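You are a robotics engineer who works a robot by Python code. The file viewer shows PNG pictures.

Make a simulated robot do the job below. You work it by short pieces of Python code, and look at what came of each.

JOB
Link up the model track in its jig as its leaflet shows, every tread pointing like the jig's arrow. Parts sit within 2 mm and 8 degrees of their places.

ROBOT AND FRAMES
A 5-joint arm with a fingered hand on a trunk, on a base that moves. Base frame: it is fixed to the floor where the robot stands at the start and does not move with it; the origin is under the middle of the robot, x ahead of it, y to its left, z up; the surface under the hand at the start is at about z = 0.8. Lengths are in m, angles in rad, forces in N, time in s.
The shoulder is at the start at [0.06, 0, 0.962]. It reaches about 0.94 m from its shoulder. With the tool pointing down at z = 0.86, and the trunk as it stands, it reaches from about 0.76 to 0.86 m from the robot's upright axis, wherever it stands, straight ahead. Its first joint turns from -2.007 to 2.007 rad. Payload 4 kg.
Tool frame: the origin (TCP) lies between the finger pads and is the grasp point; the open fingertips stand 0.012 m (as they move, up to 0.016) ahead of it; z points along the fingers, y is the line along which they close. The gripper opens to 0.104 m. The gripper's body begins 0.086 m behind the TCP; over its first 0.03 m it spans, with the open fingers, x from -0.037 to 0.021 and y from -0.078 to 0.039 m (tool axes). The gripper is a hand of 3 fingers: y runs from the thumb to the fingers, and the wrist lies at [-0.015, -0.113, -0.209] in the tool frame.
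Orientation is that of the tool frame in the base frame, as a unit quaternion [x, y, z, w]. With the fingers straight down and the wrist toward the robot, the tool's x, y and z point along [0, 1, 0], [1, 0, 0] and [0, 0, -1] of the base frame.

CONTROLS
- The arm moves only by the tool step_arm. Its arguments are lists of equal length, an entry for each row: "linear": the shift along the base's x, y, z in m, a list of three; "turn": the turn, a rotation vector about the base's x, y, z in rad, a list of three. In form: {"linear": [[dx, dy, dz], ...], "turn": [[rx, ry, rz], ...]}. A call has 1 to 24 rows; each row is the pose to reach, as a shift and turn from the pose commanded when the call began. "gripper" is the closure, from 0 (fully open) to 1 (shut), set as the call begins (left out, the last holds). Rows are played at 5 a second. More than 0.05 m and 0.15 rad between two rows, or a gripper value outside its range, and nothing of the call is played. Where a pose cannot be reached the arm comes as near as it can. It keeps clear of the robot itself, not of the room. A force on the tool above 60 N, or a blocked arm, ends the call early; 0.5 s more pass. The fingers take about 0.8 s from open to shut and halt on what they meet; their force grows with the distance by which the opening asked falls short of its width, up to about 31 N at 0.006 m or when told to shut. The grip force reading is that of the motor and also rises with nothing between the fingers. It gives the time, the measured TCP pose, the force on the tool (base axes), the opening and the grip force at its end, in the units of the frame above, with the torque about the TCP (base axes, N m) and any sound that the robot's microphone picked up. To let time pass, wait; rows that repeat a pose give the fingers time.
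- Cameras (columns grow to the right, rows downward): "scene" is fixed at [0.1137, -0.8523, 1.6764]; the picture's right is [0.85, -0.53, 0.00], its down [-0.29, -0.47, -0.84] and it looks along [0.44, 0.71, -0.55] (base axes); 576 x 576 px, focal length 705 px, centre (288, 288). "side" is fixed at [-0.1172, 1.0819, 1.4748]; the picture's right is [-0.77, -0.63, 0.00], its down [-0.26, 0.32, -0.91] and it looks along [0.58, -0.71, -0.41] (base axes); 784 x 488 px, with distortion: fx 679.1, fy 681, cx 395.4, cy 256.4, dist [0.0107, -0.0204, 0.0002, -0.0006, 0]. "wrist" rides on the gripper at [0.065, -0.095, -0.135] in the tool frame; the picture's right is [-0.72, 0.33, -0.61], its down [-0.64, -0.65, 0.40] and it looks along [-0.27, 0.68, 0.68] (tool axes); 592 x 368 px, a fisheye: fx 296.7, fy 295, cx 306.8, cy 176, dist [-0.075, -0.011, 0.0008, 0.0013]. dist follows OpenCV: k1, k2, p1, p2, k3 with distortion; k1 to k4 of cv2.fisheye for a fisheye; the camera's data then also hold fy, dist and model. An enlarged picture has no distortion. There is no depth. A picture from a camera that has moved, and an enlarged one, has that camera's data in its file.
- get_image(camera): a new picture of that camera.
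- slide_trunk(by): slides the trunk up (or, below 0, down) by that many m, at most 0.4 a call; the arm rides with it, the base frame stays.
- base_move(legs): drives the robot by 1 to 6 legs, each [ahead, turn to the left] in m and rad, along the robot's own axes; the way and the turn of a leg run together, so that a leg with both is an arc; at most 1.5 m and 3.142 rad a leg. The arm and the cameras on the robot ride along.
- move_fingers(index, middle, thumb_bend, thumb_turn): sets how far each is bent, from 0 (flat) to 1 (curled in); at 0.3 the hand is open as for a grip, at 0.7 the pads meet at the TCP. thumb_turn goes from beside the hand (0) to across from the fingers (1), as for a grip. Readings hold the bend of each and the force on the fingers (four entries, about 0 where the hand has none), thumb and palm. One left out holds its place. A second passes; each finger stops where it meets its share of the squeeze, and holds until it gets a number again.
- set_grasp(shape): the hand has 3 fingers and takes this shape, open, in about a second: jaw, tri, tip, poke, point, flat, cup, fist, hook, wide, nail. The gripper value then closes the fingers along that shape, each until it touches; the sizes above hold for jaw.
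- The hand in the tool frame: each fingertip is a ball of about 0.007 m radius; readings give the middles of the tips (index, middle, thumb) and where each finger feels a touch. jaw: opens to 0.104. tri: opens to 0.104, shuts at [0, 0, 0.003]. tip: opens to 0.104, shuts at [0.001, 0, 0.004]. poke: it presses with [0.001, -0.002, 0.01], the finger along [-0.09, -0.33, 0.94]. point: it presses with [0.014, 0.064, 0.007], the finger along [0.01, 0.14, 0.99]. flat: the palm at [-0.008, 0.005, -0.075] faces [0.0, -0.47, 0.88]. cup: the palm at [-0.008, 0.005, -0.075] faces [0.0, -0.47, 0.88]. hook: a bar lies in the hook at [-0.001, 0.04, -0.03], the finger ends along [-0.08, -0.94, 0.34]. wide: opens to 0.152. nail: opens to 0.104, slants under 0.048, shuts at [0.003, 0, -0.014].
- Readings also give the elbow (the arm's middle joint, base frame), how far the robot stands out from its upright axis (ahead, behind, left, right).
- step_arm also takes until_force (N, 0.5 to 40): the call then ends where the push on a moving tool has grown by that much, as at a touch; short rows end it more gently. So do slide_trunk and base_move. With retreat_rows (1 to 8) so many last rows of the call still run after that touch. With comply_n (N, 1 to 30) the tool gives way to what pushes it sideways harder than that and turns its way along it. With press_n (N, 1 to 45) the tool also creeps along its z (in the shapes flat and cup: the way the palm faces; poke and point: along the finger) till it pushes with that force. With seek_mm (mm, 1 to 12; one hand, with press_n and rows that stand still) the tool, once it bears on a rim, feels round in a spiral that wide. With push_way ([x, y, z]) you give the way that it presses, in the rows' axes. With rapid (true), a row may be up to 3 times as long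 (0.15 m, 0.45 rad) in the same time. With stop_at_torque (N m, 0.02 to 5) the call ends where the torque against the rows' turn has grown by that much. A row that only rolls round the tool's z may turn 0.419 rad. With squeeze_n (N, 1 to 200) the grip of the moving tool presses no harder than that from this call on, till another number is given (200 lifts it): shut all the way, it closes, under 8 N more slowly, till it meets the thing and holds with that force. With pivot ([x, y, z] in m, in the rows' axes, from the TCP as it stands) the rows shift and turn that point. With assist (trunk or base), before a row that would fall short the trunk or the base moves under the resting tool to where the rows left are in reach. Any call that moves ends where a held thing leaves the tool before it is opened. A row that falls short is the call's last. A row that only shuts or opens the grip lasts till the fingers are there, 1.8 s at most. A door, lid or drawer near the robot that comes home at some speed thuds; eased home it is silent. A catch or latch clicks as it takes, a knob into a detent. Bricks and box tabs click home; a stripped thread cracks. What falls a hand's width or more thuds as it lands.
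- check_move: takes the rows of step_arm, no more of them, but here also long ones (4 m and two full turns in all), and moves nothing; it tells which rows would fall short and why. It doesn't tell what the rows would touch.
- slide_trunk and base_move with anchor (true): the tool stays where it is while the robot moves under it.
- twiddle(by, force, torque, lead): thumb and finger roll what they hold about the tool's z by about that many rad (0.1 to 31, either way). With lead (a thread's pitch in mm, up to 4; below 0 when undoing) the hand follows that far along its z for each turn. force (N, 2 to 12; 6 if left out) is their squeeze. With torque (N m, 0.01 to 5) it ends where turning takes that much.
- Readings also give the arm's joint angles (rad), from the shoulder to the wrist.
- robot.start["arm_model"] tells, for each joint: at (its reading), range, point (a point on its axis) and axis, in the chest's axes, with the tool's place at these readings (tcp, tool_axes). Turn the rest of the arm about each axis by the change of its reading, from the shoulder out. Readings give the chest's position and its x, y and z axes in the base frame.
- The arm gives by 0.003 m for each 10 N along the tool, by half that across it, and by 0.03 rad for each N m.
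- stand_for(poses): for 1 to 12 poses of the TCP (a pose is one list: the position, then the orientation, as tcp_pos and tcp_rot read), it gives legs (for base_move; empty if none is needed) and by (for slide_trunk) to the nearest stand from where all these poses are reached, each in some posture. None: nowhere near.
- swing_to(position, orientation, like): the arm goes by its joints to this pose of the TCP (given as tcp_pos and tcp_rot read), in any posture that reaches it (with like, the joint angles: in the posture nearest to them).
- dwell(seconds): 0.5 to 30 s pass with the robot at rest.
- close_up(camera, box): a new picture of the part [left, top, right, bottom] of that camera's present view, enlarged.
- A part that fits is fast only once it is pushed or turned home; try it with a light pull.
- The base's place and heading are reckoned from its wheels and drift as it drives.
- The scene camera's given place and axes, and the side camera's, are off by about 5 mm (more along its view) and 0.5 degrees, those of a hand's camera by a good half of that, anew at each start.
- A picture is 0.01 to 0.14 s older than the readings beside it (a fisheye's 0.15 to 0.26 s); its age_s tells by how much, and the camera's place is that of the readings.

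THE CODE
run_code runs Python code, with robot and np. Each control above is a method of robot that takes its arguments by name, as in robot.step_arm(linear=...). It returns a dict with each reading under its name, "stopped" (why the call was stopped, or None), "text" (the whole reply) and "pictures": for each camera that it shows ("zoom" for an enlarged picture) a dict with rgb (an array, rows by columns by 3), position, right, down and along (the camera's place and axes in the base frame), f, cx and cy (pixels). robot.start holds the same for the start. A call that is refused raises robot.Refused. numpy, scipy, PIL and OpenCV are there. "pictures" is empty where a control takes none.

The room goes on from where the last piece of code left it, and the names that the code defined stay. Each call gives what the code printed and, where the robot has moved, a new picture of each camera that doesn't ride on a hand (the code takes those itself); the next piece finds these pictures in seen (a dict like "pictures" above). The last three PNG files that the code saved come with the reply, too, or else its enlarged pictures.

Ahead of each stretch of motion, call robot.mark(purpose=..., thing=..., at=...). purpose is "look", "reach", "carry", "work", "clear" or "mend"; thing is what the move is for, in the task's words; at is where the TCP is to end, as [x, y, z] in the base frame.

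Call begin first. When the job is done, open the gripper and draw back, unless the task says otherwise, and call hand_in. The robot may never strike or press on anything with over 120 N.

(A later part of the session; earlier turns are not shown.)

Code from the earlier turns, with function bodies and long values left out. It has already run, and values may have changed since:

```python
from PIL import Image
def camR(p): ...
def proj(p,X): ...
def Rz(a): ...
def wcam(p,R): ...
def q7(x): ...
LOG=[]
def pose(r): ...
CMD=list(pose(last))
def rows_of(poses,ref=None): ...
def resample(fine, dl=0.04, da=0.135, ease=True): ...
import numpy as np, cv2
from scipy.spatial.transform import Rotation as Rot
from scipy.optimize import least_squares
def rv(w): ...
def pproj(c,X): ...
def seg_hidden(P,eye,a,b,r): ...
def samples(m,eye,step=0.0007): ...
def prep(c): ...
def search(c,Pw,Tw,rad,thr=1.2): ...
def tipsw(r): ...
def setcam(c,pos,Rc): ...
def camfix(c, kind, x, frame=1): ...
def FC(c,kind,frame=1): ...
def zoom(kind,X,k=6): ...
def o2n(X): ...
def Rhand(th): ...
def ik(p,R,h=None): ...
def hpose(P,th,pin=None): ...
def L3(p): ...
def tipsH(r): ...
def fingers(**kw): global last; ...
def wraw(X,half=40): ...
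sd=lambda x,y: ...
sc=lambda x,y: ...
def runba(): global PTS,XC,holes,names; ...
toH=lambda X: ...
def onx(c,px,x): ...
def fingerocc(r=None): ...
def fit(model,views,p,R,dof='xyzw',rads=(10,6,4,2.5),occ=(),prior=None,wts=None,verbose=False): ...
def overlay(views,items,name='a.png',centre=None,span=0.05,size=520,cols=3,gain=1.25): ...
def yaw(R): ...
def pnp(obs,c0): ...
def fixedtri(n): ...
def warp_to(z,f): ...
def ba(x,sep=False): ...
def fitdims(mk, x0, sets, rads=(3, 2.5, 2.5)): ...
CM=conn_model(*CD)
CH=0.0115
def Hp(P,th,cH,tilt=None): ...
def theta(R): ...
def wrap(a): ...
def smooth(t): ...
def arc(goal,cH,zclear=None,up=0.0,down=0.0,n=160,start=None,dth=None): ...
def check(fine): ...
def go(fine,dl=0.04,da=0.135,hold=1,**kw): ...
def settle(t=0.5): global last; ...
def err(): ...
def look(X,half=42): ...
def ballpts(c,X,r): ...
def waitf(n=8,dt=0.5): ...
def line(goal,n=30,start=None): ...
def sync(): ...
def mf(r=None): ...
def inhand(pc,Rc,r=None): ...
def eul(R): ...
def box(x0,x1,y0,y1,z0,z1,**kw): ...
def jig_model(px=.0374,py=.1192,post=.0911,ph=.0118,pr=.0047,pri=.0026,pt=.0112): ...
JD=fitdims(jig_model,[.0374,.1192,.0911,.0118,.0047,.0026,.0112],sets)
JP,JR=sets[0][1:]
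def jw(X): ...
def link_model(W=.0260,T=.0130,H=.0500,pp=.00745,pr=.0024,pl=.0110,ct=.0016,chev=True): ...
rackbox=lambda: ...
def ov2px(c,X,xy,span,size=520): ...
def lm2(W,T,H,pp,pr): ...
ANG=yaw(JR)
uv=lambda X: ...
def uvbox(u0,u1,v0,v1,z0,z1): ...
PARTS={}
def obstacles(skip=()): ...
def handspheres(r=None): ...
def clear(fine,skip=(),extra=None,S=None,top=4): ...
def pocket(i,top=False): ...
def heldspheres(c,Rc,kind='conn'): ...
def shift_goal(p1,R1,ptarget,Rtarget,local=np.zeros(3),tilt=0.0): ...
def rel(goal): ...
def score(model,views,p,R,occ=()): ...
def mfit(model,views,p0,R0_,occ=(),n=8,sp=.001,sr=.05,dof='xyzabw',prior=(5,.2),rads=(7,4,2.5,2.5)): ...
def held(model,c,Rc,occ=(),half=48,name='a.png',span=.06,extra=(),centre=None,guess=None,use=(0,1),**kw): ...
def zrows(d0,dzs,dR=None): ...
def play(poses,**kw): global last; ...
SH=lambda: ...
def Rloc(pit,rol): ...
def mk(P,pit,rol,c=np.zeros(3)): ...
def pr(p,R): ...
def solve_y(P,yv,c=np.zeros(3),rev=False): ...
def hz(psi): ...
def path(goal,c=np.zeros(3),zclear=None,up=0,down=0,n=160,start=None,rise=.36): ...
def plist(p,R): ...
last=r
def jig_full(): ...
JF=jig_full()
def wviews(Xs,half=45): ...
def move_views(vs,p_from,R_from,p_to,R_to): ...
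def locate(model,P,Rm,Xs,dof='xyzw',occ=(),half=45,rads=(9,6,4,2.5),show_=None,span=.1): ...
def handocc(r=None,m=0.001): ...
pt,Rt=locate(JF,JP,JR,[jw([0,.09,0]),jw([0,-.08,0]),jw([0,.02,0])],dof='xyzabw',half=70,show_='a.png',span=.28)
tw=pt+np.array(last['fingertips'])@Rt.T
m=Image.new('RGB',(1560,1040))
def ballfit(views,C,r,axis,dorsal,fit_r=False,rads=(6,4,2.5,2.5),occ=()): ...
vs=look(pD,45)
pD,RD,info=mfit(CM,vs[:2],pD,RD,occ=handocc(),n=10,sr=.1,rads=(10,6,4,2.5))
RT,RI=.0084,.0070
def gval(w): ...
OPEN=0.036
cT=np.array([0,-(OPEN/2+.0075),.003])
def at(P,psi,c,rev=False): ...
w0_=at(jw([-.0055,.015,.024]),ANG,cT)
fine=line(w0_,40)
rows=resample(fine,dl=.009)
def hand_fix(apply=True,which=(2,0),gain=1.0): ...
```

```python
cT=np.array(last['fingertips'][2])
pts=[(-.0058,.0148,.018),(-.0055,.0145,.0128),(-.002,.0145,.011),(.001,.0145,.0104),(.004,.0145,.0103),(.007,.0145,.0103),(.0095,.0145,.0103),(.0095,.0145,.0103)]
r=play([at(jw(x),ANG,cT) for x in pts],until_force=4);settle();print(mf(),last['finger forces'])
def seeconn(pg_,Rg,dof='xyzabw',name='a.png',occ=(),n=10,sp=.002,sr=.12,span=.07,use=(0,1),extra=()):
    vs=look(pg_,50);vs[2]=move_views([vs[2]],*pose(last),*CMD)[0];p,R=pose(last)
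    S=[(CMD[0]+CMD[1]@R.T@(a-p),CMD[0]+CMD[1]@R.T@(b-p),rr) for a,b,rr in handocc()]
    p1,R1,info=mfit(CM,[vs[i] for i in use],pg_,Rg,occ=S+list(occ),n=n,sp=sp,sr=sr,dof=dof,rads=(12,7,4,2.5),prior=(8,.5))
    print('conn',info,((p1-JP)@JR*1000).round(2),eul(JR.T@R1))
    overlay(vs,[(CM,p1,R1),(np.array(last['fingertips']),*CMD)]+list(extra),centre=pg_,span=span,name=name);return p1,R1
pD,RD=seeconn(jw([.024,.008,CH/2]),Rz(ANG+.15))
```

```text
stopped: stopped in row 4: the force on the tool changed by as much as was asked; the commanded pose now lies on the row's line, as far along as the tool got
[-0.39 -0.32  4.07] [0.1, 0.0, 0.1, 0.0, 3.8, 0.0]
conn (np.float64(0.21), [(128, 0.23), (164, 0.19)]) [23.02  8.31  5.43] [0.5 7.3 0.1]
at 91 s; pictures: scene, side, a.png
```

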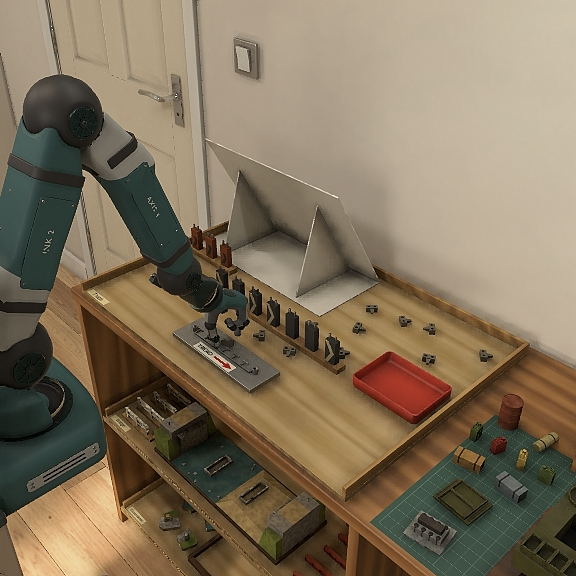

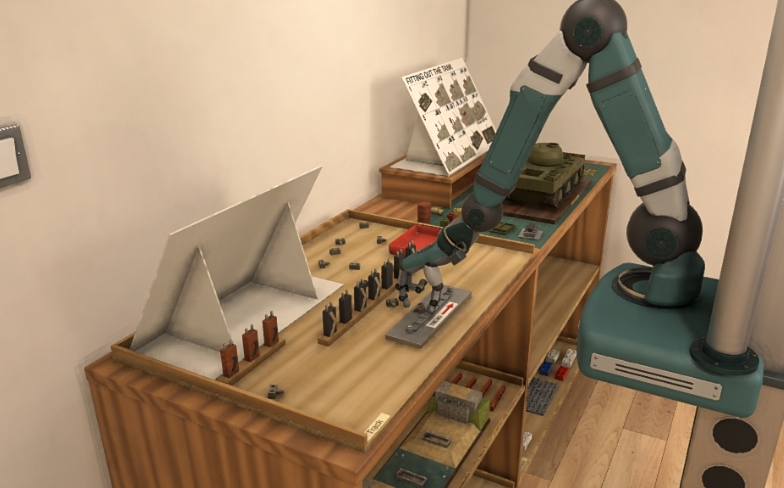

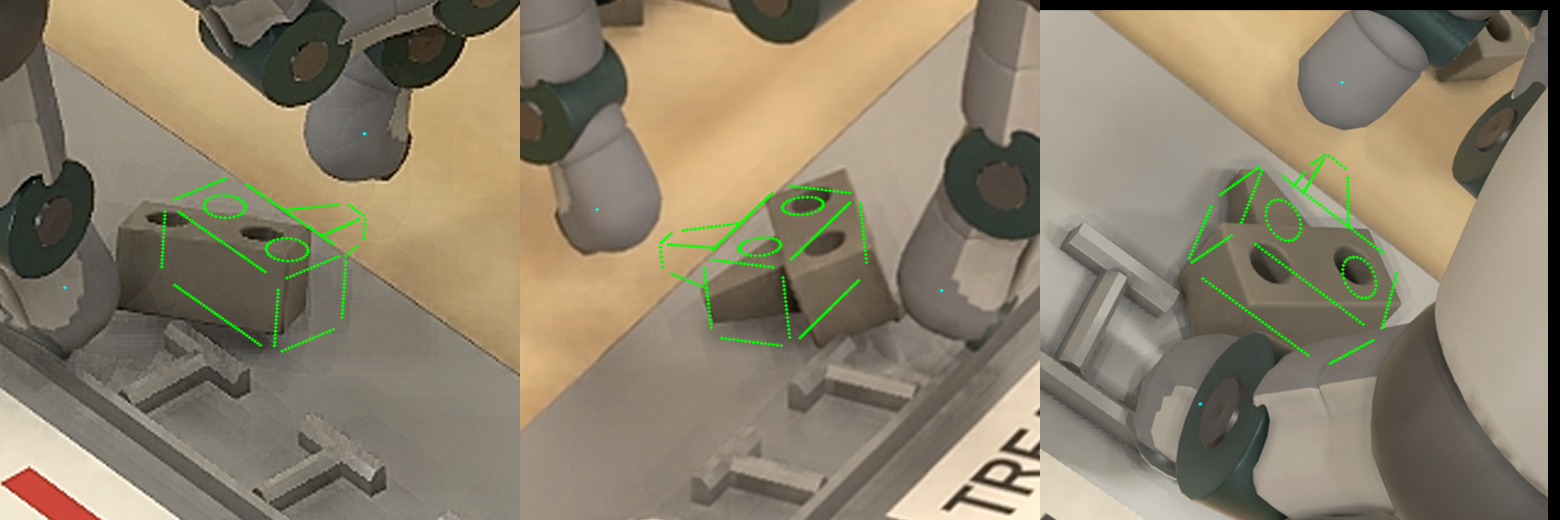

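```python
print(last.get('touch'),last['fingertips'])
BIAS=np.array([.0015,.001,-.002]);CMD[0]=CMD[0]-BIAS
CMD[1]=at(jw([0,.0145,.0104]),ANG,cT)[1]
hand_fix(which=(0,));hand_fix(apply=False)
print('thumb',(CMD[0]+CMD[1]@np.array(last['fingertips'][2])-JP)@JR*1000,'touch',(CMD[0]+CMD[1]@np.array(last['touch'][2])-JP)@JR*1000 if last.get('touch') is not None else None)
pD,RD=seeconn(jw([.0156,.008,.0085]),PARTS['D'][2])
```

```text
[None, None, [0.003, -0.0293, 0.0117]] [[0.0001, 0.0256, 0.0041], [-0.0093, -0.0039, -0.0472], [0.0002, -0.0258, 0.0032]]
 tip 0 off [-0.05  0.31 -0.36] ([32, 29], 0.03)
 tip 2 off [-0.46 -0.72  0.4 ] ([21, 25], 0.08)
 tip 0 off [ 0.02  0.06 -0.02] ([35, 29], 0.04)
thumb [-4.9882 14.67   13.2312] touch [-8.4885 17.8847  4.8788]
conn (np.float64(0.74), [(239, 0.1), (265, 0.08)]) [16.19  8.49  8.31] [35.5 19.6  1.4]
at 91 s; pictures: a.png
```

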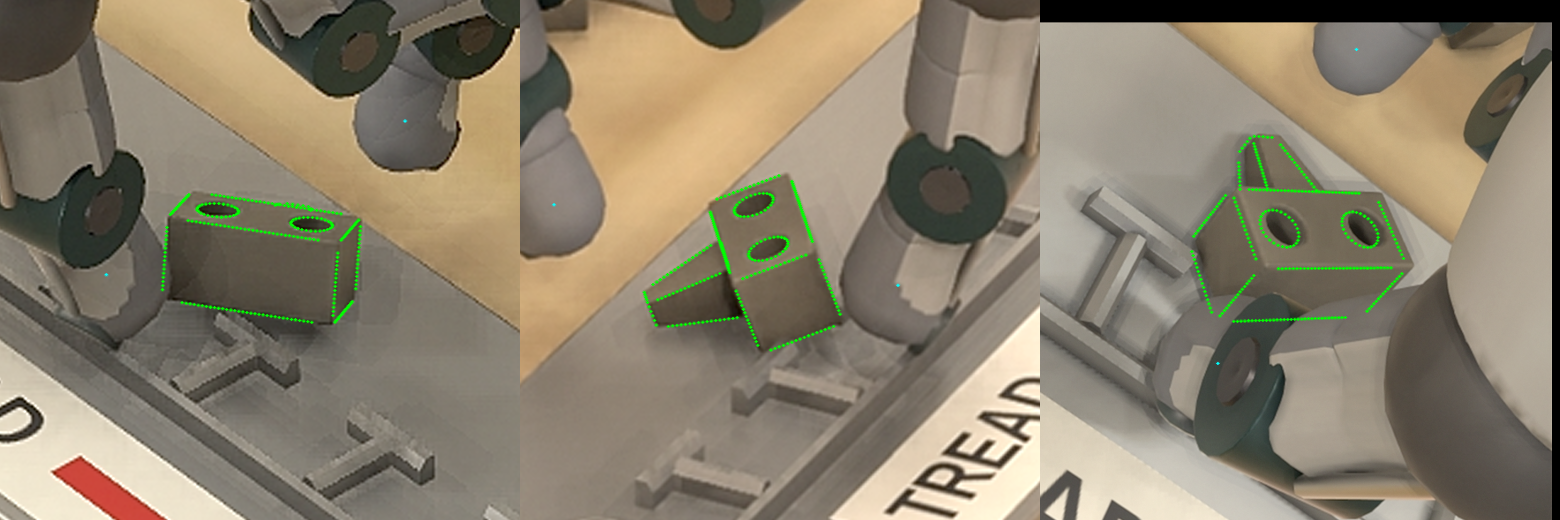

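```python
def play(poses,**kw):
    global last
    lin,trn=rows_of(poses);start=list(CMD)
    r=robot.step_arm(linear=lin,turn=trn,**kw);last=r;LOG.append(r)
    if r['stopped'] is None: CMD[:]=poses[-1]
    else:
        print('stopped:',r['stopped']);p,R=pose(r);p=p-BIAS;best=None
        for (a,Ra),(b,Rb) in zip([start]+poses[:-1],poses):
            d=b-a;f=np.clip((p-a)@d/max(d@d,1e-12),0,1);x=a+f*d;e=np.linalg.norm(x-p)
            if best is None or e<best[0]: best=(e,x,rv(Rot.from_matrix(Rb@Ra.T).as_rotvec()*f)@Ra)
        CMD[:]=(best[1],best[2]) if 'on the row' in r['stopped'] else (p,R)
    return r
CMD[0]=CMD[0]-[0,0,.0006]
pts=[(-.004,.0145,.0142),(-.001,.0145,.0138),(.002,.0145,.012),(.005,.0145,.0112),(.008,.0145,.0112),(.0105,.0145,.0112),(.0105,.0145,.0112)]
r=play([at(jw(x),ANG,cT) for x in pts],until_force=4);settle();print(mf(),last['finger forces'])
hand_fix()
print('thumb',(CMD[0]+CMD[1]@np.array(last['fingertips'][2])-JP)@JR*1000)
pD,RD=seeconn(jw([.025,.008,CH/2]),Rz(ANG+.2),n=14,sr=.2,sp=.003)
```

```text
stopped: stopped in row 4: the force on the tool changed by as much as was asked; the commanded pose now lies on the row's line, as far along as the tool got
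[-0.08 -0.11 -0.02] [0.0, 0.0, 0.0, 0.1, 0.0, 0.0]
 tip 2 off [-0.67  0.18 -1.13] ([22, 25], 0.22)
 tip 0 off [-1.33 -0.35 -1.11] ([34, 28], 0.02)
thumb [-2.4452 13.7252 13.3168]
conn (np.float64(0.22), [(123, 0.23), (156, 0.17)]) [23.84  4.96  4.53] [-3.3 13.6 -3.2]
at 93 s; pictures: scene, side, a.png
```

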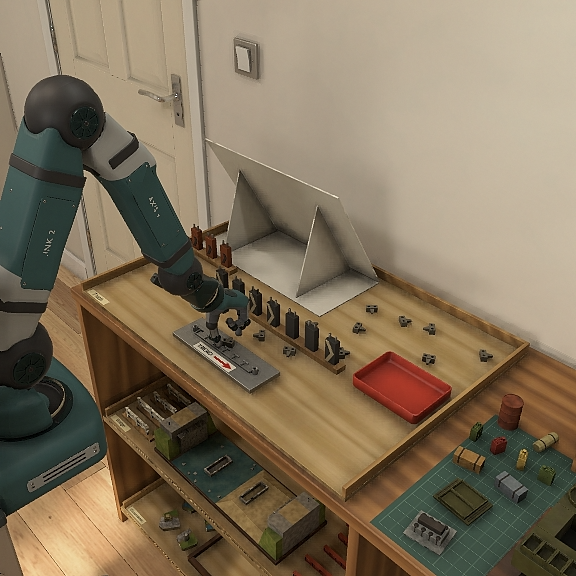

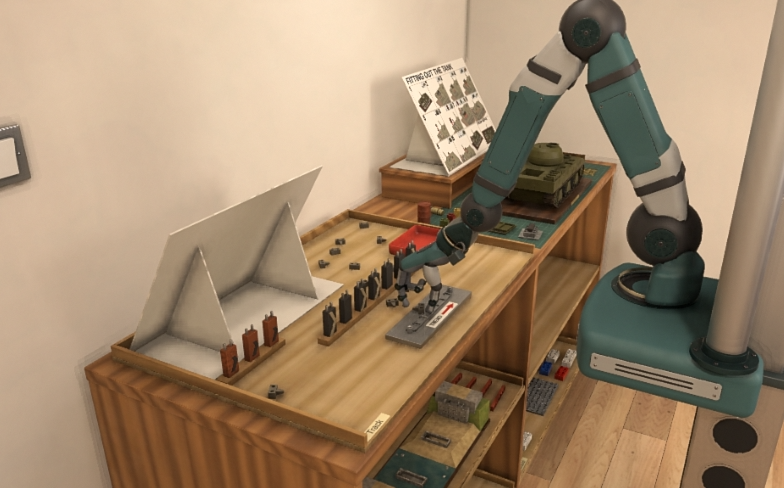

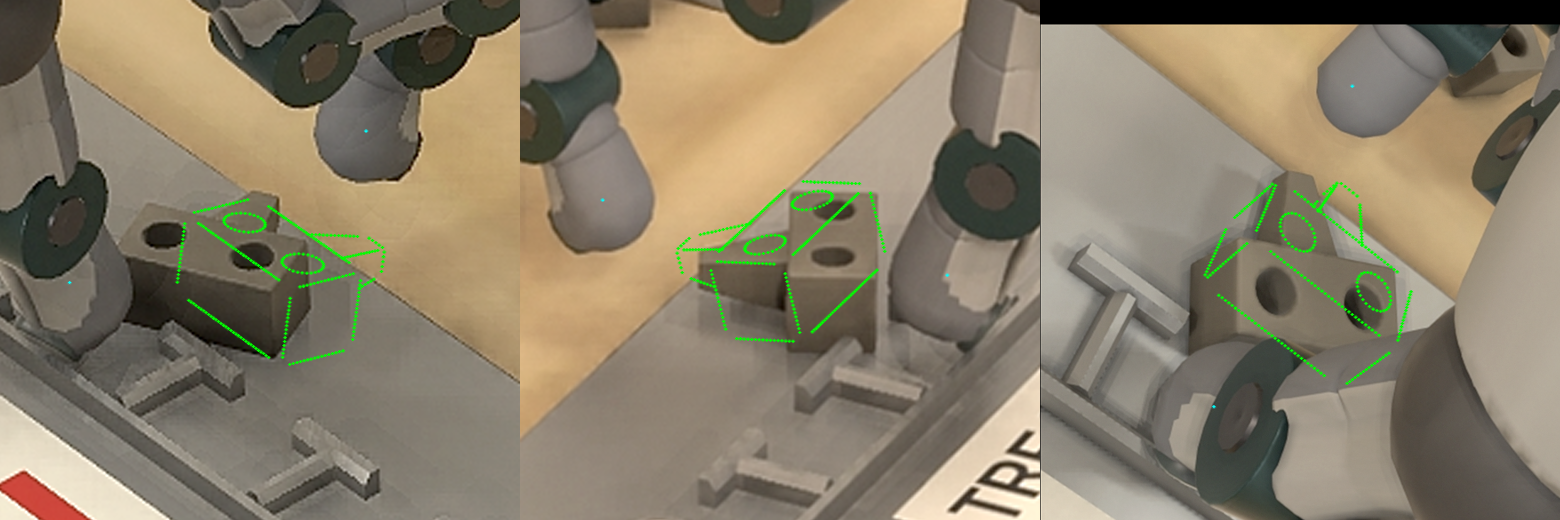

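```python
pD,RD=seeconn(jw([.0175,.009,CH/2]),Rz(ANG+.48),dof='xyw',n=10,sr=.1,sp=.002)
POLY=np.array([(-5.9,-11.75),(5.9,-11.75),(5.9,-4.44),(17.8,-1.95),(17.8,1.95),(5.9,4.44),(5.9,11.75),(-5.9,11.75)])*1e-3
def pushsim(xy,psi,pts,r,mu=1.0,rho=.011,cof=.0013,step=1e-4,trace=False):
    """quasi-static push of a flat connector by a ball that follows pts"""
    c=np.array(xy[:2],float)+cof*np.array([np.cos(psi),np.sin(psi)]);A=POLY-[cof,0];B=np.roll(A,-1,0);tr=[]
    for a,b in zip(pts[:-1],pts[1:]):
        a=np.array(a[:2]);b=np.array(b[:2]);n=max(1,int(np.linalg.norm(b-a)/step))
        for k in range(1,n+1):
            x=a+(b-a)*k/n;dv=(b-a)/n
            for it in range(3):
                R2=np.array([[np.cos(psi),-np.sin(psi)],[np.sin(psi),np.cos(psi)]]);q=R2.T@(x-c);D=B-A
                f=np.clip(((q-A)*D).sum(1)/(D*D).sum(1),0,1);Pn=A+f[:,None]*D;d=np.linalg.norm(q-Pn,axis=1);i=d.argmin()
                if d[i]>=r-1e-6: break
                nrm=(Pn[i]-q)/d[i];t=np.array([-nrm[1],nrm[0]]);pen=r-d[i];pc=Pn[i];J=np.array([-pc[1],pc[0]]);M=np.eye(2)+np.outer(J,J)/rho**2
                v=pen*nrm+(((R2.T@dv)@t)*t if it==0 else 0);F=np.linalg.solve(M,v)
                if abs(F@t)>mu*(F@nrm): F=nrm+mu*np.sign(F@t)*t;F=F*pen/max((M@F)@nrm,.2)
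                c=c+R2@F;psi+=J@F/rho**2
        tr.append((c-cof*np.array([np.cos(psi),np.sin(psi)]),psi))
    return tr if trace else tr[-1]
q=(pD-JP)@JR;t=(CMD[0]+CMD[1]@cT-JP)@JR;print(t)
for Y in (.0145,.017,.019):
  for rho in (.009,.013):
    pts=[t,(0,Y),(.004,Y),(.008,Y),(.012,Y),(.015,Y)]
    print(Y,rho,[((c*1000).round(1).tolist(),round(np.degrees(a))) for c,a in pushsim(q,yaw(JR.T@RD),pts,.0083,rho=rho,trace=True)])
```

```text
conn (np.float64(0.4), [(259, 0.16), (263, 0.38)]) [17.06  8.9   5.75] [26.7  0.   0. ]
[-0.0026  0.0142  0.0127]
0.0145 0.009 [([18.1, 8.6], 24), ([21.0, 7.4], 17), ([23.6, 6.2], 9), ([26.1, 5.1], -1), ([27.9, 4.4], -8)]
0.0145 0.013 [([18.2, 8.7], 25), ([21.4, 7.8], 19), ([24.4, 6.9], 14), ([27.4, 6.0], 7), ([29.6, 5.5], 2)]
0.017 0.009 [([17.7, 9.5], 20), ([20.3, 8.2], 12), ([22.7, 7.1], 3), ([24.9, 6.1], -7), ([26.6, 5.5], -16)]
0.017 0.013 [([17.9, 9.8], 21), ([21.0, 8.8], 16), ([23.9, 7.9], 9), ([26.7, 7.1], 3), ([28.7, 6.5], -3)]
0.019 0.009 [([17.6, 9.7], 18), ([20.2, 8.5], 10), ([22.4, 7.4], 1), ([24.3, 6.5], -10), ([25.7, 6.0], -18)]
0.019 0.013 [([17.9, 10.1], 20), ([21.0, 9.1], 15), ([23.8, 8.2], 8), ([26.4, 7.4], 1), ([28.3, 6.8], -5)]
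at 93 s; pictures: a.png
```

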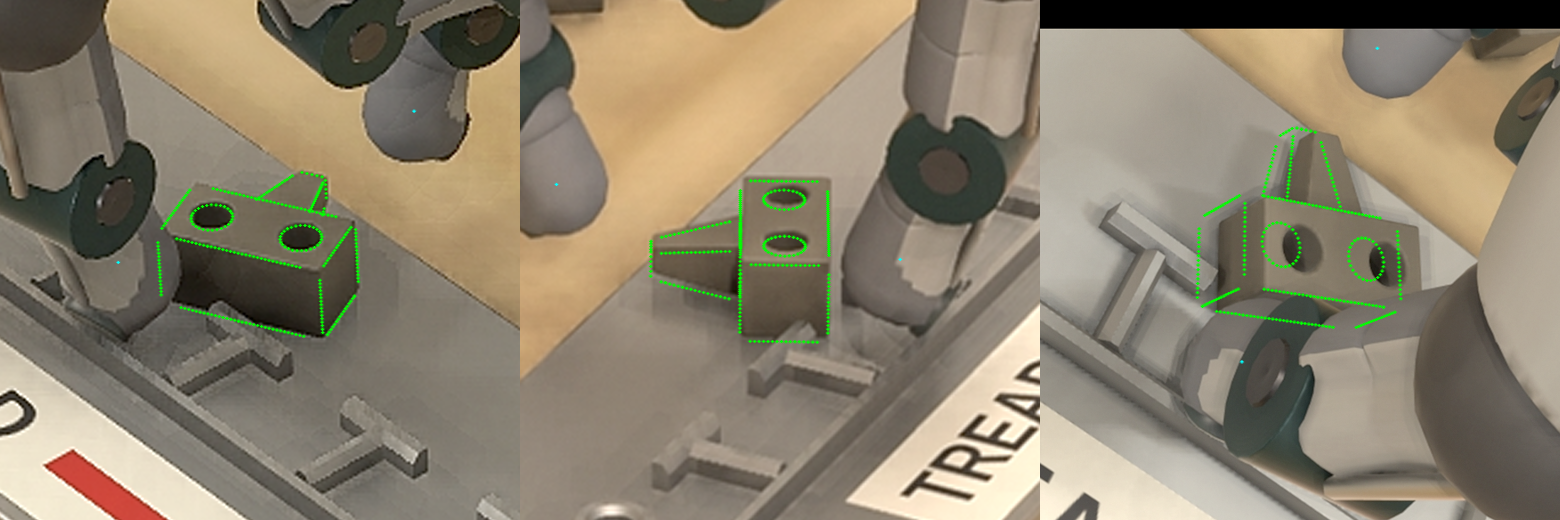

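```python
pts=[(-.0005,.0148,.0126),(.002,.015,.0116),(.0045,.015,.0112),(.007,.015,.0112),(.009,.015,.0112),(.009,.015,.0112)]
q0_,a0_=q.copy(),yaw(JR.T@RD)
r=play([at(jw(x),ANG,cT) for x in pts],until_force=4);settle();print(mf(),last['finger forces'])
hand_fix()
t2=(CMD[0]+CMD[1]@np.array(last['fingertips'][2])-JP)@JR;print('thumb',t2*1000)
pD,RD=seeconn(jw([.0245,.0065,.0062]),Rz(ANG+.15),dof='xyzw',n=10,sr=.1,sp=.002)
for rho in (.008,.010,.013):
    for mu in (.5,1.2):
        c,a=pushsim(q0_,a0_,[t,(0,.015),t2],.0083,mu,rho);print(rho,mu,(c*1000).round(1),round(np.degrees(a),1))
```

```text
[ 0.29  0.19 -0.06] [0.1, 0.0, 0.1, 0.0, 0.0, 0.0]
 tip 2 off [ 0.34 -0.01 -0.33] ([23, 16], 0.13)
 tip 0 off [ 0.41 -0.47 -0.55] ([35, 31], 0.05)
thumb [ 9.5757 14.3285 11.3394]
conn (np.float64(0.83), [(227, 0.06), (237, 0.05)]) [24.32 10.82  6.32] [9.3 0.  0. ]
0.008 0.5 [23.6  7.5] -1.6
0.008 1.2 [24.4  5.2] 3.7
0.01 0.5 [24.3  7.6] 3.8
0.01 1.2 [25.   5.7] 7.2
0.013 0.5 [25.1  7.8] 9.6
0.013 1.2 [25.7  6.2] 11.6
at 95 s; pictures: scene, side, a.png
```

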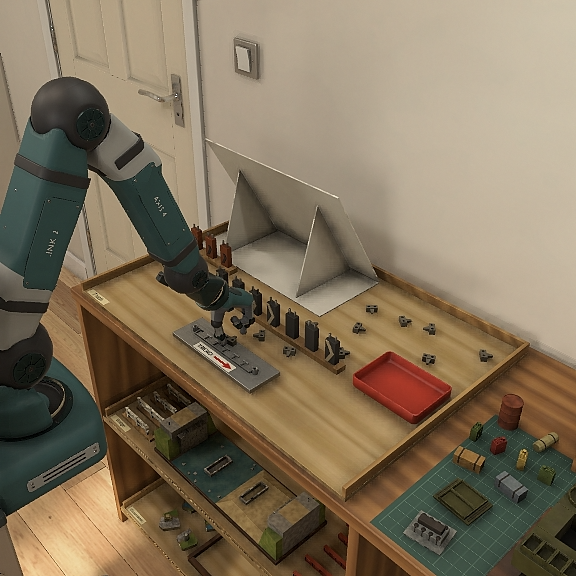

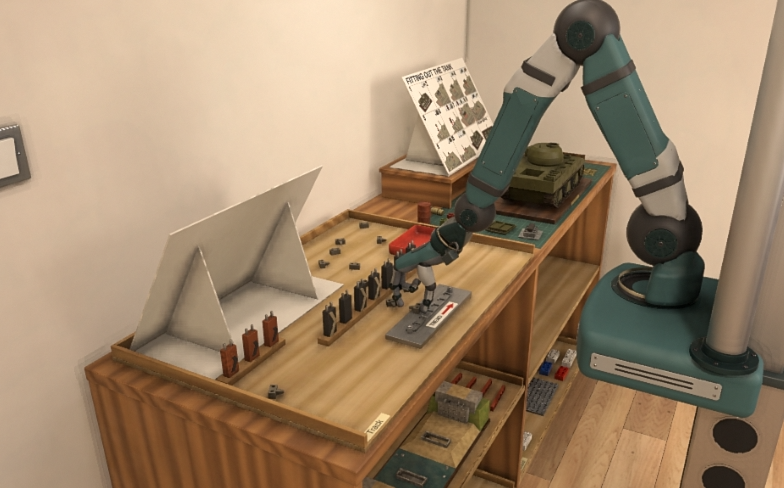

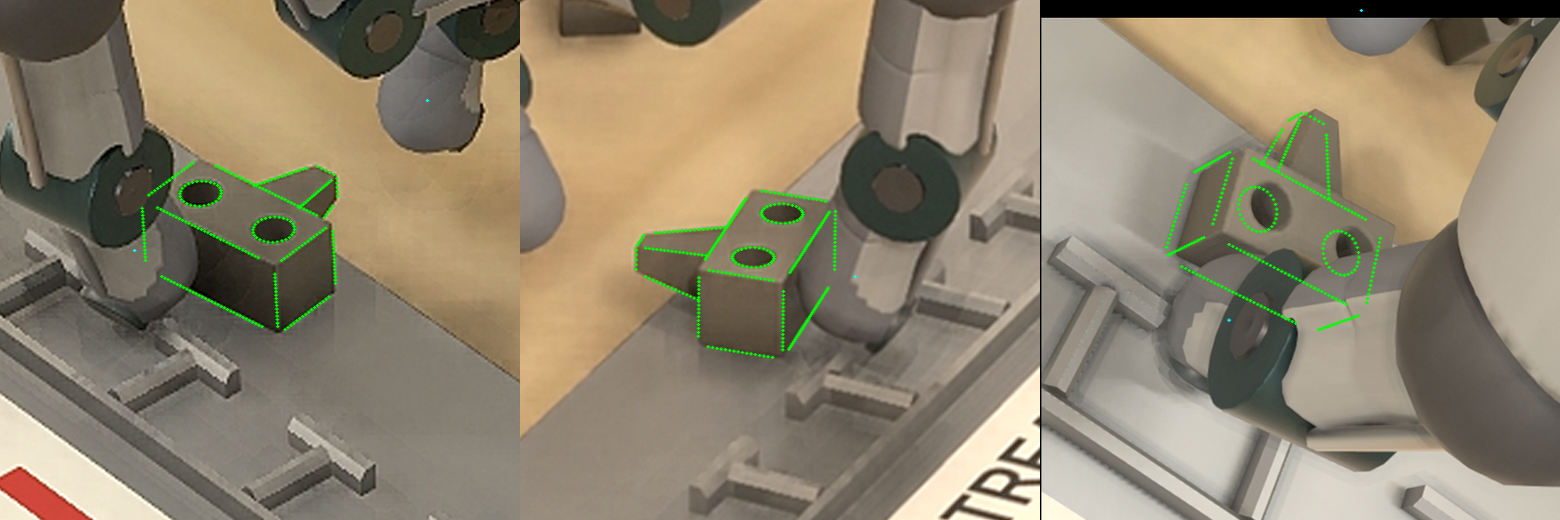

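```python
JP=JP+[0,0,.00055];PARTS['D']=('conn',pD,RD)
def grip_frame(P,psi,side,yT=.006,yI=.0104,hT=.0098,thumb_on_horn=False):
    """middle of the pinch, its heading (thumb to index) for a corner grip on a flat connector"""
    R=Rz(psi)
    if not thumb_on_horn: I=P+R@[.0059+.0068,side*yI,0];T=P+R@[-.0059-.0078,side*yT,0]
    else: T=P+R@[.0059+.0078,side*yI,0];I=P+R@[-.0059-.0068,side*yT,0]
    d=I-T;M=(I+T)/2;M[2]=P[2]-CH/2+hT;return M,np.arctan2(d[1],d[0])
cM=np.array([0,0,.0032])   # level of the thumb's ball
M,ps=grip_frame(pD,yaw(RD),1,hT=.0104);print((M-JP)@JR*1000,np.degrees(ps-ANG))
g=at(M,ps,cM);up=(g[0]+[0,0,.0035],g[1]);f=line(up)
robot.mark(purpose='reach',thing='track connector',at=L3(g[0]))
r=play([(f[8][0]+[0,0,.002],f[8][1]),(f[19][0]+[0,0,.001],f[19][1]),up,up])
r=play([up,(g[0]+[0,0,.002],g[1]),g,g],gripper=gval(.019),until_force=4);settle();print(mf(),last['finger forces'],last['fingertips'])
hand_fix()
print('tips in part',(np.array([CMD[0]+CMD[1]@np.array(t) for t in last['fingertips']])-pD)@RD*1000)
pD,RD=seeconn(pD,RD,dof='xyzw',n=4,sr=.05,sp=.001)
```

```text
[22.4956 18.8259 10.4249] 18.798365527191027
[-0.32 -0.14 -0.14] [0.1, 0.1, 0.0, 0.1, 0.4, 0.0] [[0.0011, 0.0161, 0.0039], [-0.0093, -0.0039, -0.0472], [0.0, -0.0173, 0.0039]]
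 tip 2 off [-0.46  0.58  1.19] ([17, 27], 0.1)
 tip 0 off [0.82 1.04 0.8 ] ([25, 25], 0.13)
tips in part [[ 15.5335  12.572    4.7681]
 [ -3.9194   7.6414  56.8912]
 [-17.2343   6.0114   4.953 ]]
conn (np.float64(0.8), [(269, 0.07), (242, 0.09)]) [25.83 11.29  5.8 ] [16.4  0.   0. ]
at 99 s; pictures: scene, side, a.png
```

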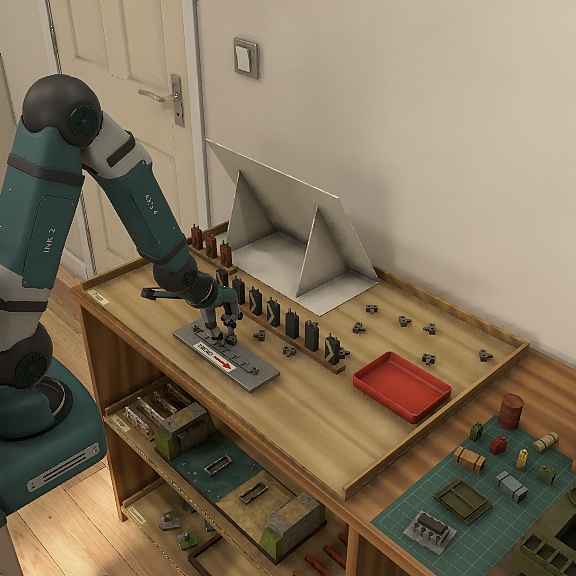

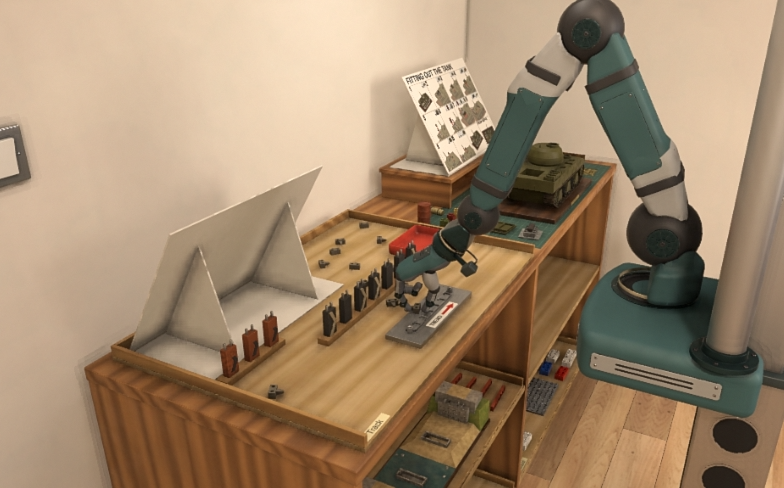

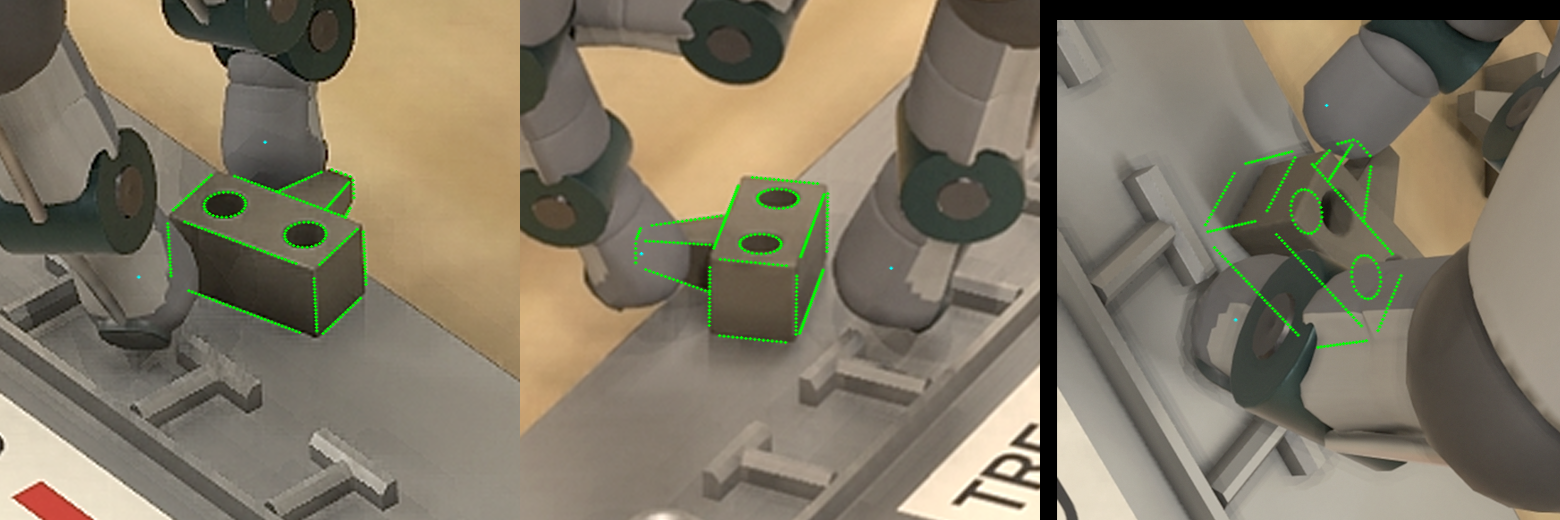

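```python
for rho in (.008,.010,.012):
    for mu in (0.0,.15,.3):
        c,a=pushsim(q0_,a0_,[t,(0,.015),t2],.0083,mu,rho);print(rho,mu,(c*1000).round(1),round(np.degrees(a),1))
q=(pD-JP)@JR;a=yaw(JR.T@RD)
tI,_,tT=[(CMD[0]+CMD[1]@np.array(x)-JP)@JR for x in last['fingertips']];print(tT*1000,tI*1000)
def inpart(x,c,a): return (Rz(-a)[:2,:2]@(np.array(x[:2])-c)*1000).round(1)
for end in [(.0125,.0165),(.0135,.0168),(.0145,.017)]:
  for mu in (.1,.6):
    c,a2=pushsim(q,a,[tT,end],.0083,mu,.011);print(end,mu,(c*1000).round(1),round(np.degrees(a2),1),'thumb',inpart(end,c,a2),'corner',(c+Rz(a2)[:2,:2]@[.0127,.0104])*1000)
```

```text
0.008 0.0 [23.3 10.1] -7.8
0.008 0.15 [23.3  9.3] -5.9
0.008 0.3 [23.4  8.5] -4.0
0.01 0.0 [23.7 10.6] -1.2
0.01 0.15 [23.8  9.7] 0.3
0.01 0.3 [24.   8.8] 1.8
0.012 0.0 [24. 11.] 3.9
0.012 0.15 [24.2 10. ] 5.1
0.012 0.3 [24.5  9. ] 6.3
[ 6.3381 13.9516 10.7279] [37.6075 25.7411 10.543 ]
(0.0125, 0.0165) 0.1 [27.7 11.7] 9.8 thumb [-14.2   7.3] corner [38.4889 24.0903]
(0.0125, 0.0165) 0.6 [27.8 11.6] 10.0 thumb [-14.2   7.5] corner [38.4892 24.0099]
(0.0135, 0.0168) 0.1 [28.5 11.8] 7.5 thumb [-14.2   6.9] corner [39.7157 23.7644]
(0.0135, 0.0168) 0.6 [28.5 11.6] 7.8 thumb [-14.2   7.2] corner [39.7118 23.6622]
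(0.0145, 0.017) 0.1 [29.2 11.9] 5.4 thumb [-14.2   6.5] corner [40.9141 23.4313]
(0.0145, 0.017) 0.6 [29.3 11.7] 5.7 thumb [-14.2   6.8] corner [40.9038 23.29  ]
at 99 s; pictures: none, as the robot has not moved
```

```python
g=at(jw([.0264,.0200,.0106]),ANG+np.radians(14.8),cM);f=line(g)
r=play([f[14],g,g]);r=play([g],gripper=1.0,squeeze_n=8);print(r['text']);settle();print(mf(),last['finger forces'],last['fingertips'],last.get('touch'),last['grip_width'])
hand_fix()
pD,RD=seeconn(jw([.0285,.0118,CH/2]),Rz(ANG+.14),n=8,sr=.08,sp=.0015)
print('tips in part',(np.array([CMD[0]+CMD[1]@np.array(t) for t in last['fingertips']])-pD)@RD*1000)
```

```text
clock: 101.5
tcp_pos: [0.6028, 0.1424, 0.8332]
tcp_rot: [0.529, 0.847, -0.032, 0.05]
ft_force: [-4.0, -1.1, 2.4]
mean force: [-2.72, -0.59, 2.78]
moment: [-0.03, 0.08, -0.04]
grip_width: 0.0066
grasp_force: 8.2
shape: tip
bend: [0.71, 0.96, 0.62, 1.0]
finger forces: [4.9, 0.0, 0.0, 0.0, 10.5, 0.1]
fingertips: [[0.0017, 0.0039, 0.0039], [-0.0093, -0.0038, -0.0515], [0.0004, -0.0191, 0.0034]]
touch: [[0.0004, -0.0011, 0.0038], -, [-0.0005, -0.0187, 0.008]]
joint angles: [-0.096, 0.354, 0.0, 2.419, 0.0, -0.283, -0.197]
elbow: [0.341, 0.057, 1.3622]
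joints allow a turn about the tool's z of: [0.0, 0.0]
trunk travel left (down, up): [-0.568, 0.422]
robot x, y, heading: [0.1365, -0.0019, 0.203]
stands out: [0.529, 0.286, 0.326, 0.326]
chest position: [0.1373, -0.0017, 1.0546]
chest axes: [[0.98, 0.1989, 0.0005], [-0.1989, 0.98, 0.0], [-0.0005, -0.0001, 1.0]]
[-3.45 -1.02  2.31] [5.9, 0.0, 0.0, 0.1, 11.1, 0.0] [[0.0019, 0.0031, 0.0024], [-0.0091, -0.0027, -0.0565], [0.0004, -0.0191, 0.0034]] [[0.0014, -0.0006, 0.0033], None, [-0.0013, -0.0161, 0.0067]] 0.0065
 tip 2 off [-1.43 -0.56  0.08] ([18, 19], 0.13)
 tip 0 off [-0.37 -0.77 -1.01] ([13, 29], 0.14)
conn (np.float64(0.22), [(103, 0.12), (51, 0.32)]) [29.15 16.33  7.68] [ 15.1 -16.7  -3.7]
tips in part [[  1.2139   5.6279   3.1637]
 [ 12.822   -2.1302  61.7229]
 [-20.2915   3.7609   8.6534]]
at 102 s; pictures: scene, side, a.png
```

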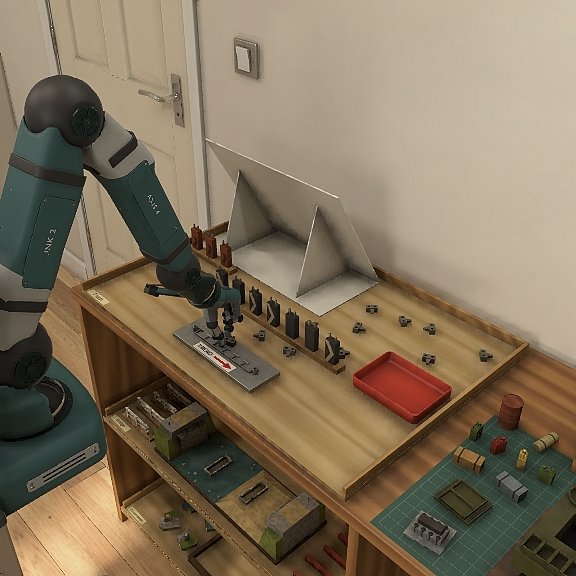

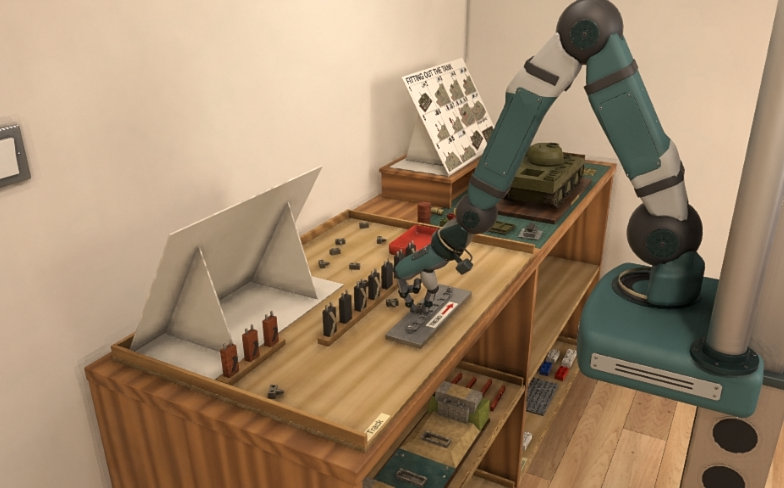

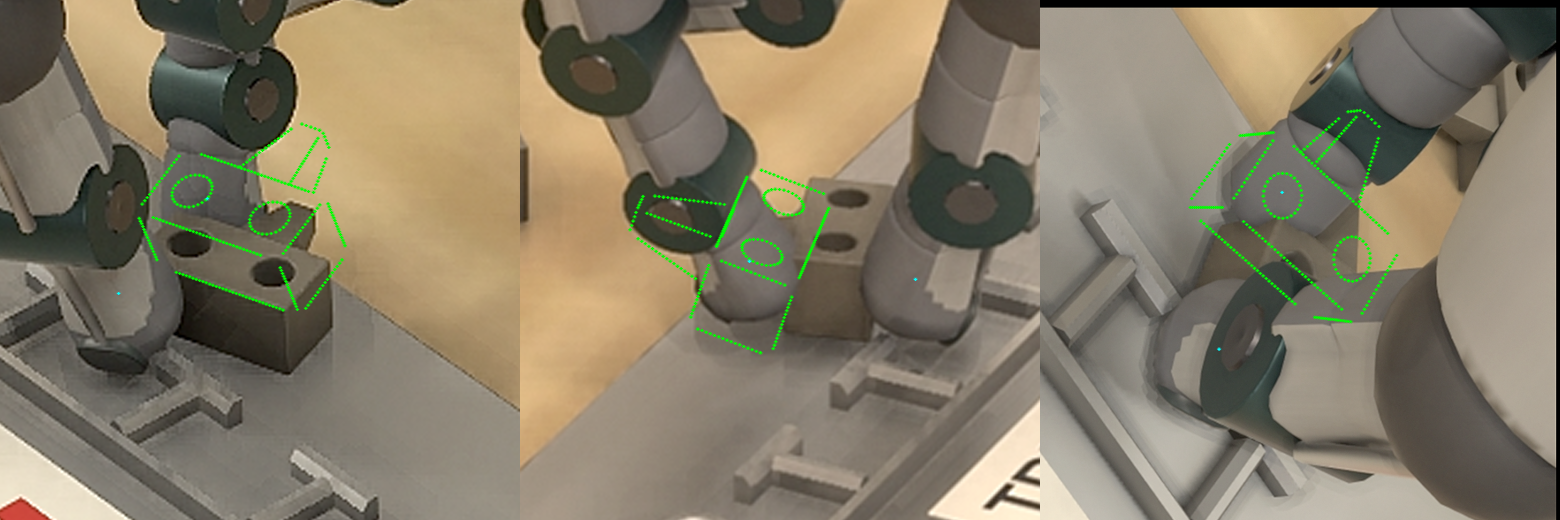

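```python
CMD[0]=g[0].copy()
pD,RD=seeconn(jw([.0195,.0105,CH/2]),Rz(ANG+.38),n=12,sr=.08,sp=.002)
print('tips in part',(np.array([CMD[0]+CMD[1]@np.array(t) for t in last['fingertips']])-pD)@RD*1000)
def tilt_at(pp,Rp,target,Rt):
    """best reachable orientation for the held part at the target; gives the tool pose and the part's rest error"""
    c=CMD[1].T@(pp-CMD[0]);Rc=CMD[1].T@Rp;x0=pr(*CMD)
    def e(x): return Rot.from_matrix(Rt.T@mk(target,x[0],x[1],c)[1]@Rc).as_rotvec()
    rs=least_squares(lambda x:e(x)*[1,1,3],x0);return rs.x,np.degrees(e(rs.x))
for i in (1,2,3): print(i,tilt_at(pD,RD,pocket(i),JR))
```

```text
conn (np.float64(0.78), [(243, 0.08), (104, 0.11)]) [21.19  8.52  6.19] [19.  -1.8  1. ]
tips in part [[ 12.0507  10.9817   4.4202]
 [  7.8224   8.4862  64.4204]
 [-10.2224  11.0081   4.2904]]
1 (array([2.6059, 0.2938]), array([16.6969,  4.6887,  1.0292]))
2 (array([2.5848, 0.2281]), array([14.9689,  3.1523,  0.9445]))
3 (array([2.5656, 0.1601]), array([13.0091,  1.8211,  0.8402]))
at 102 s; pictures: a.png
```

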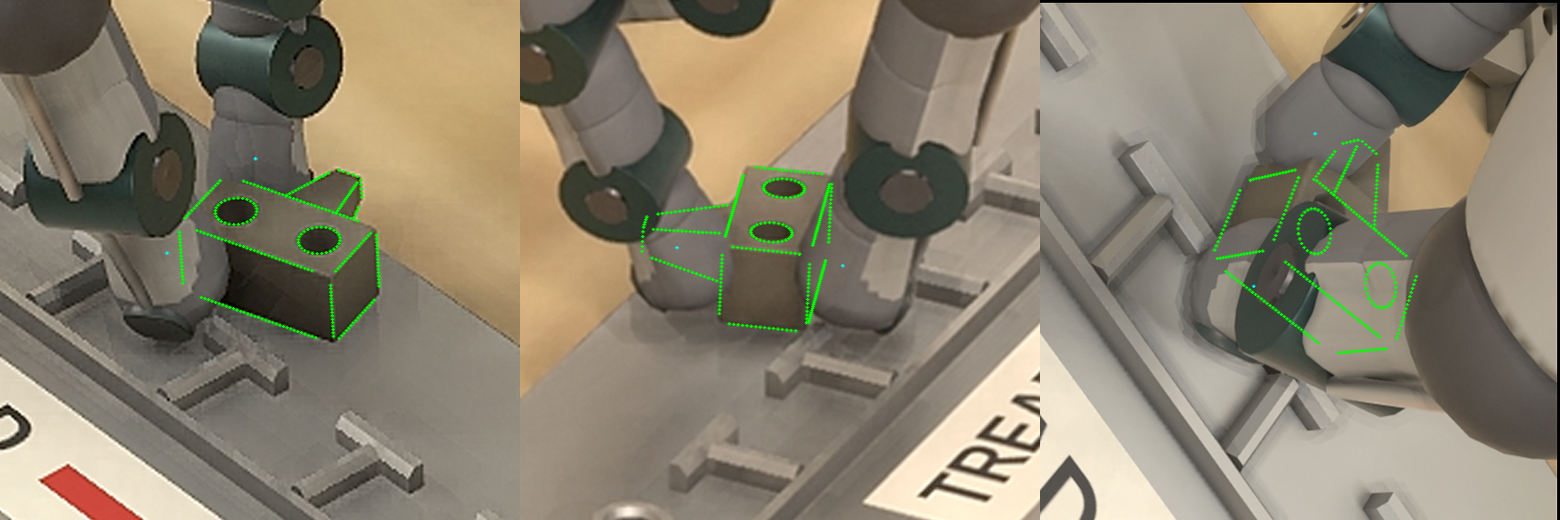

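```python
cD=CMD[1].T@(pD-CMD[0]);RcD=CMD[1].T@RD
x,_=tilt_at(pD,RD,pocket(3),JR)
cP=np.array([0.001,0,.0035])
Pp=CMD[0]+CMD[1]@cP
goal=mk(jw([.016,.0235,.0245]),x[0],x[1],cP);fine=path(goal,cP,zclear=goal[0][2]-.0035,up=1)
robot.mark(purpose='carry',thing='track connector',at=L3(mk(pocket(3),x[0],x[1],cD)[0]))
r=go(fine,dl=.005,da=.09);settle();print(mf(),last['finger forces'],last['fingertips'],last.get('touch'),last['grip_width'])
ft=np.array(last['fingertips']);mid=(ft[0]+ft[2])/2;sh=mid-np.array([.00115,-.008,.0029])
hand_fix()
pD,RD=seeconn(CMD[0]+CMD[1]@(cD+sh),CMD[1]@RcD,n=12,sr=.1,sp=.002)
print('tips in part',(np.array([CMD[0]+CMD[1]@np.array(t) for t in last['fingertips']])-pD)@RD*1000)
```

```text
[-0.03 -0.3  -0.03] [7.6, 0.0, 0.0, 0.0, 7.5, 0.0] [[0.0012, 0.0048, 0.0039], [-0.0084, -0.0035, -0.0575], [-0.0008, -0.0171, 0.0033]] [[0.0009, -0.0002, 0.0041], None, [-0.0001, -0.0116, 0.003]] 0.006
 tip 2 off [-1.1  -0.63 -0.13] ([19, 25], 0.12)
 tip 0 off [ 1.79  0.98 -0.43] ([7, 28], 0.15)
conn (np.float64(0.75), [(265, 0.08), (88, 0.07)]) [10.46 13.6  19.21] [ 1.8  3.1 13.7]
tips in part [[  9.2319   9.9036   2.6619]
 [  1.003   10.1029  64.8237]
 [-12.7491   9.8084   3.5764]]
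at 104 s; pictures: scene, side, a.png
```

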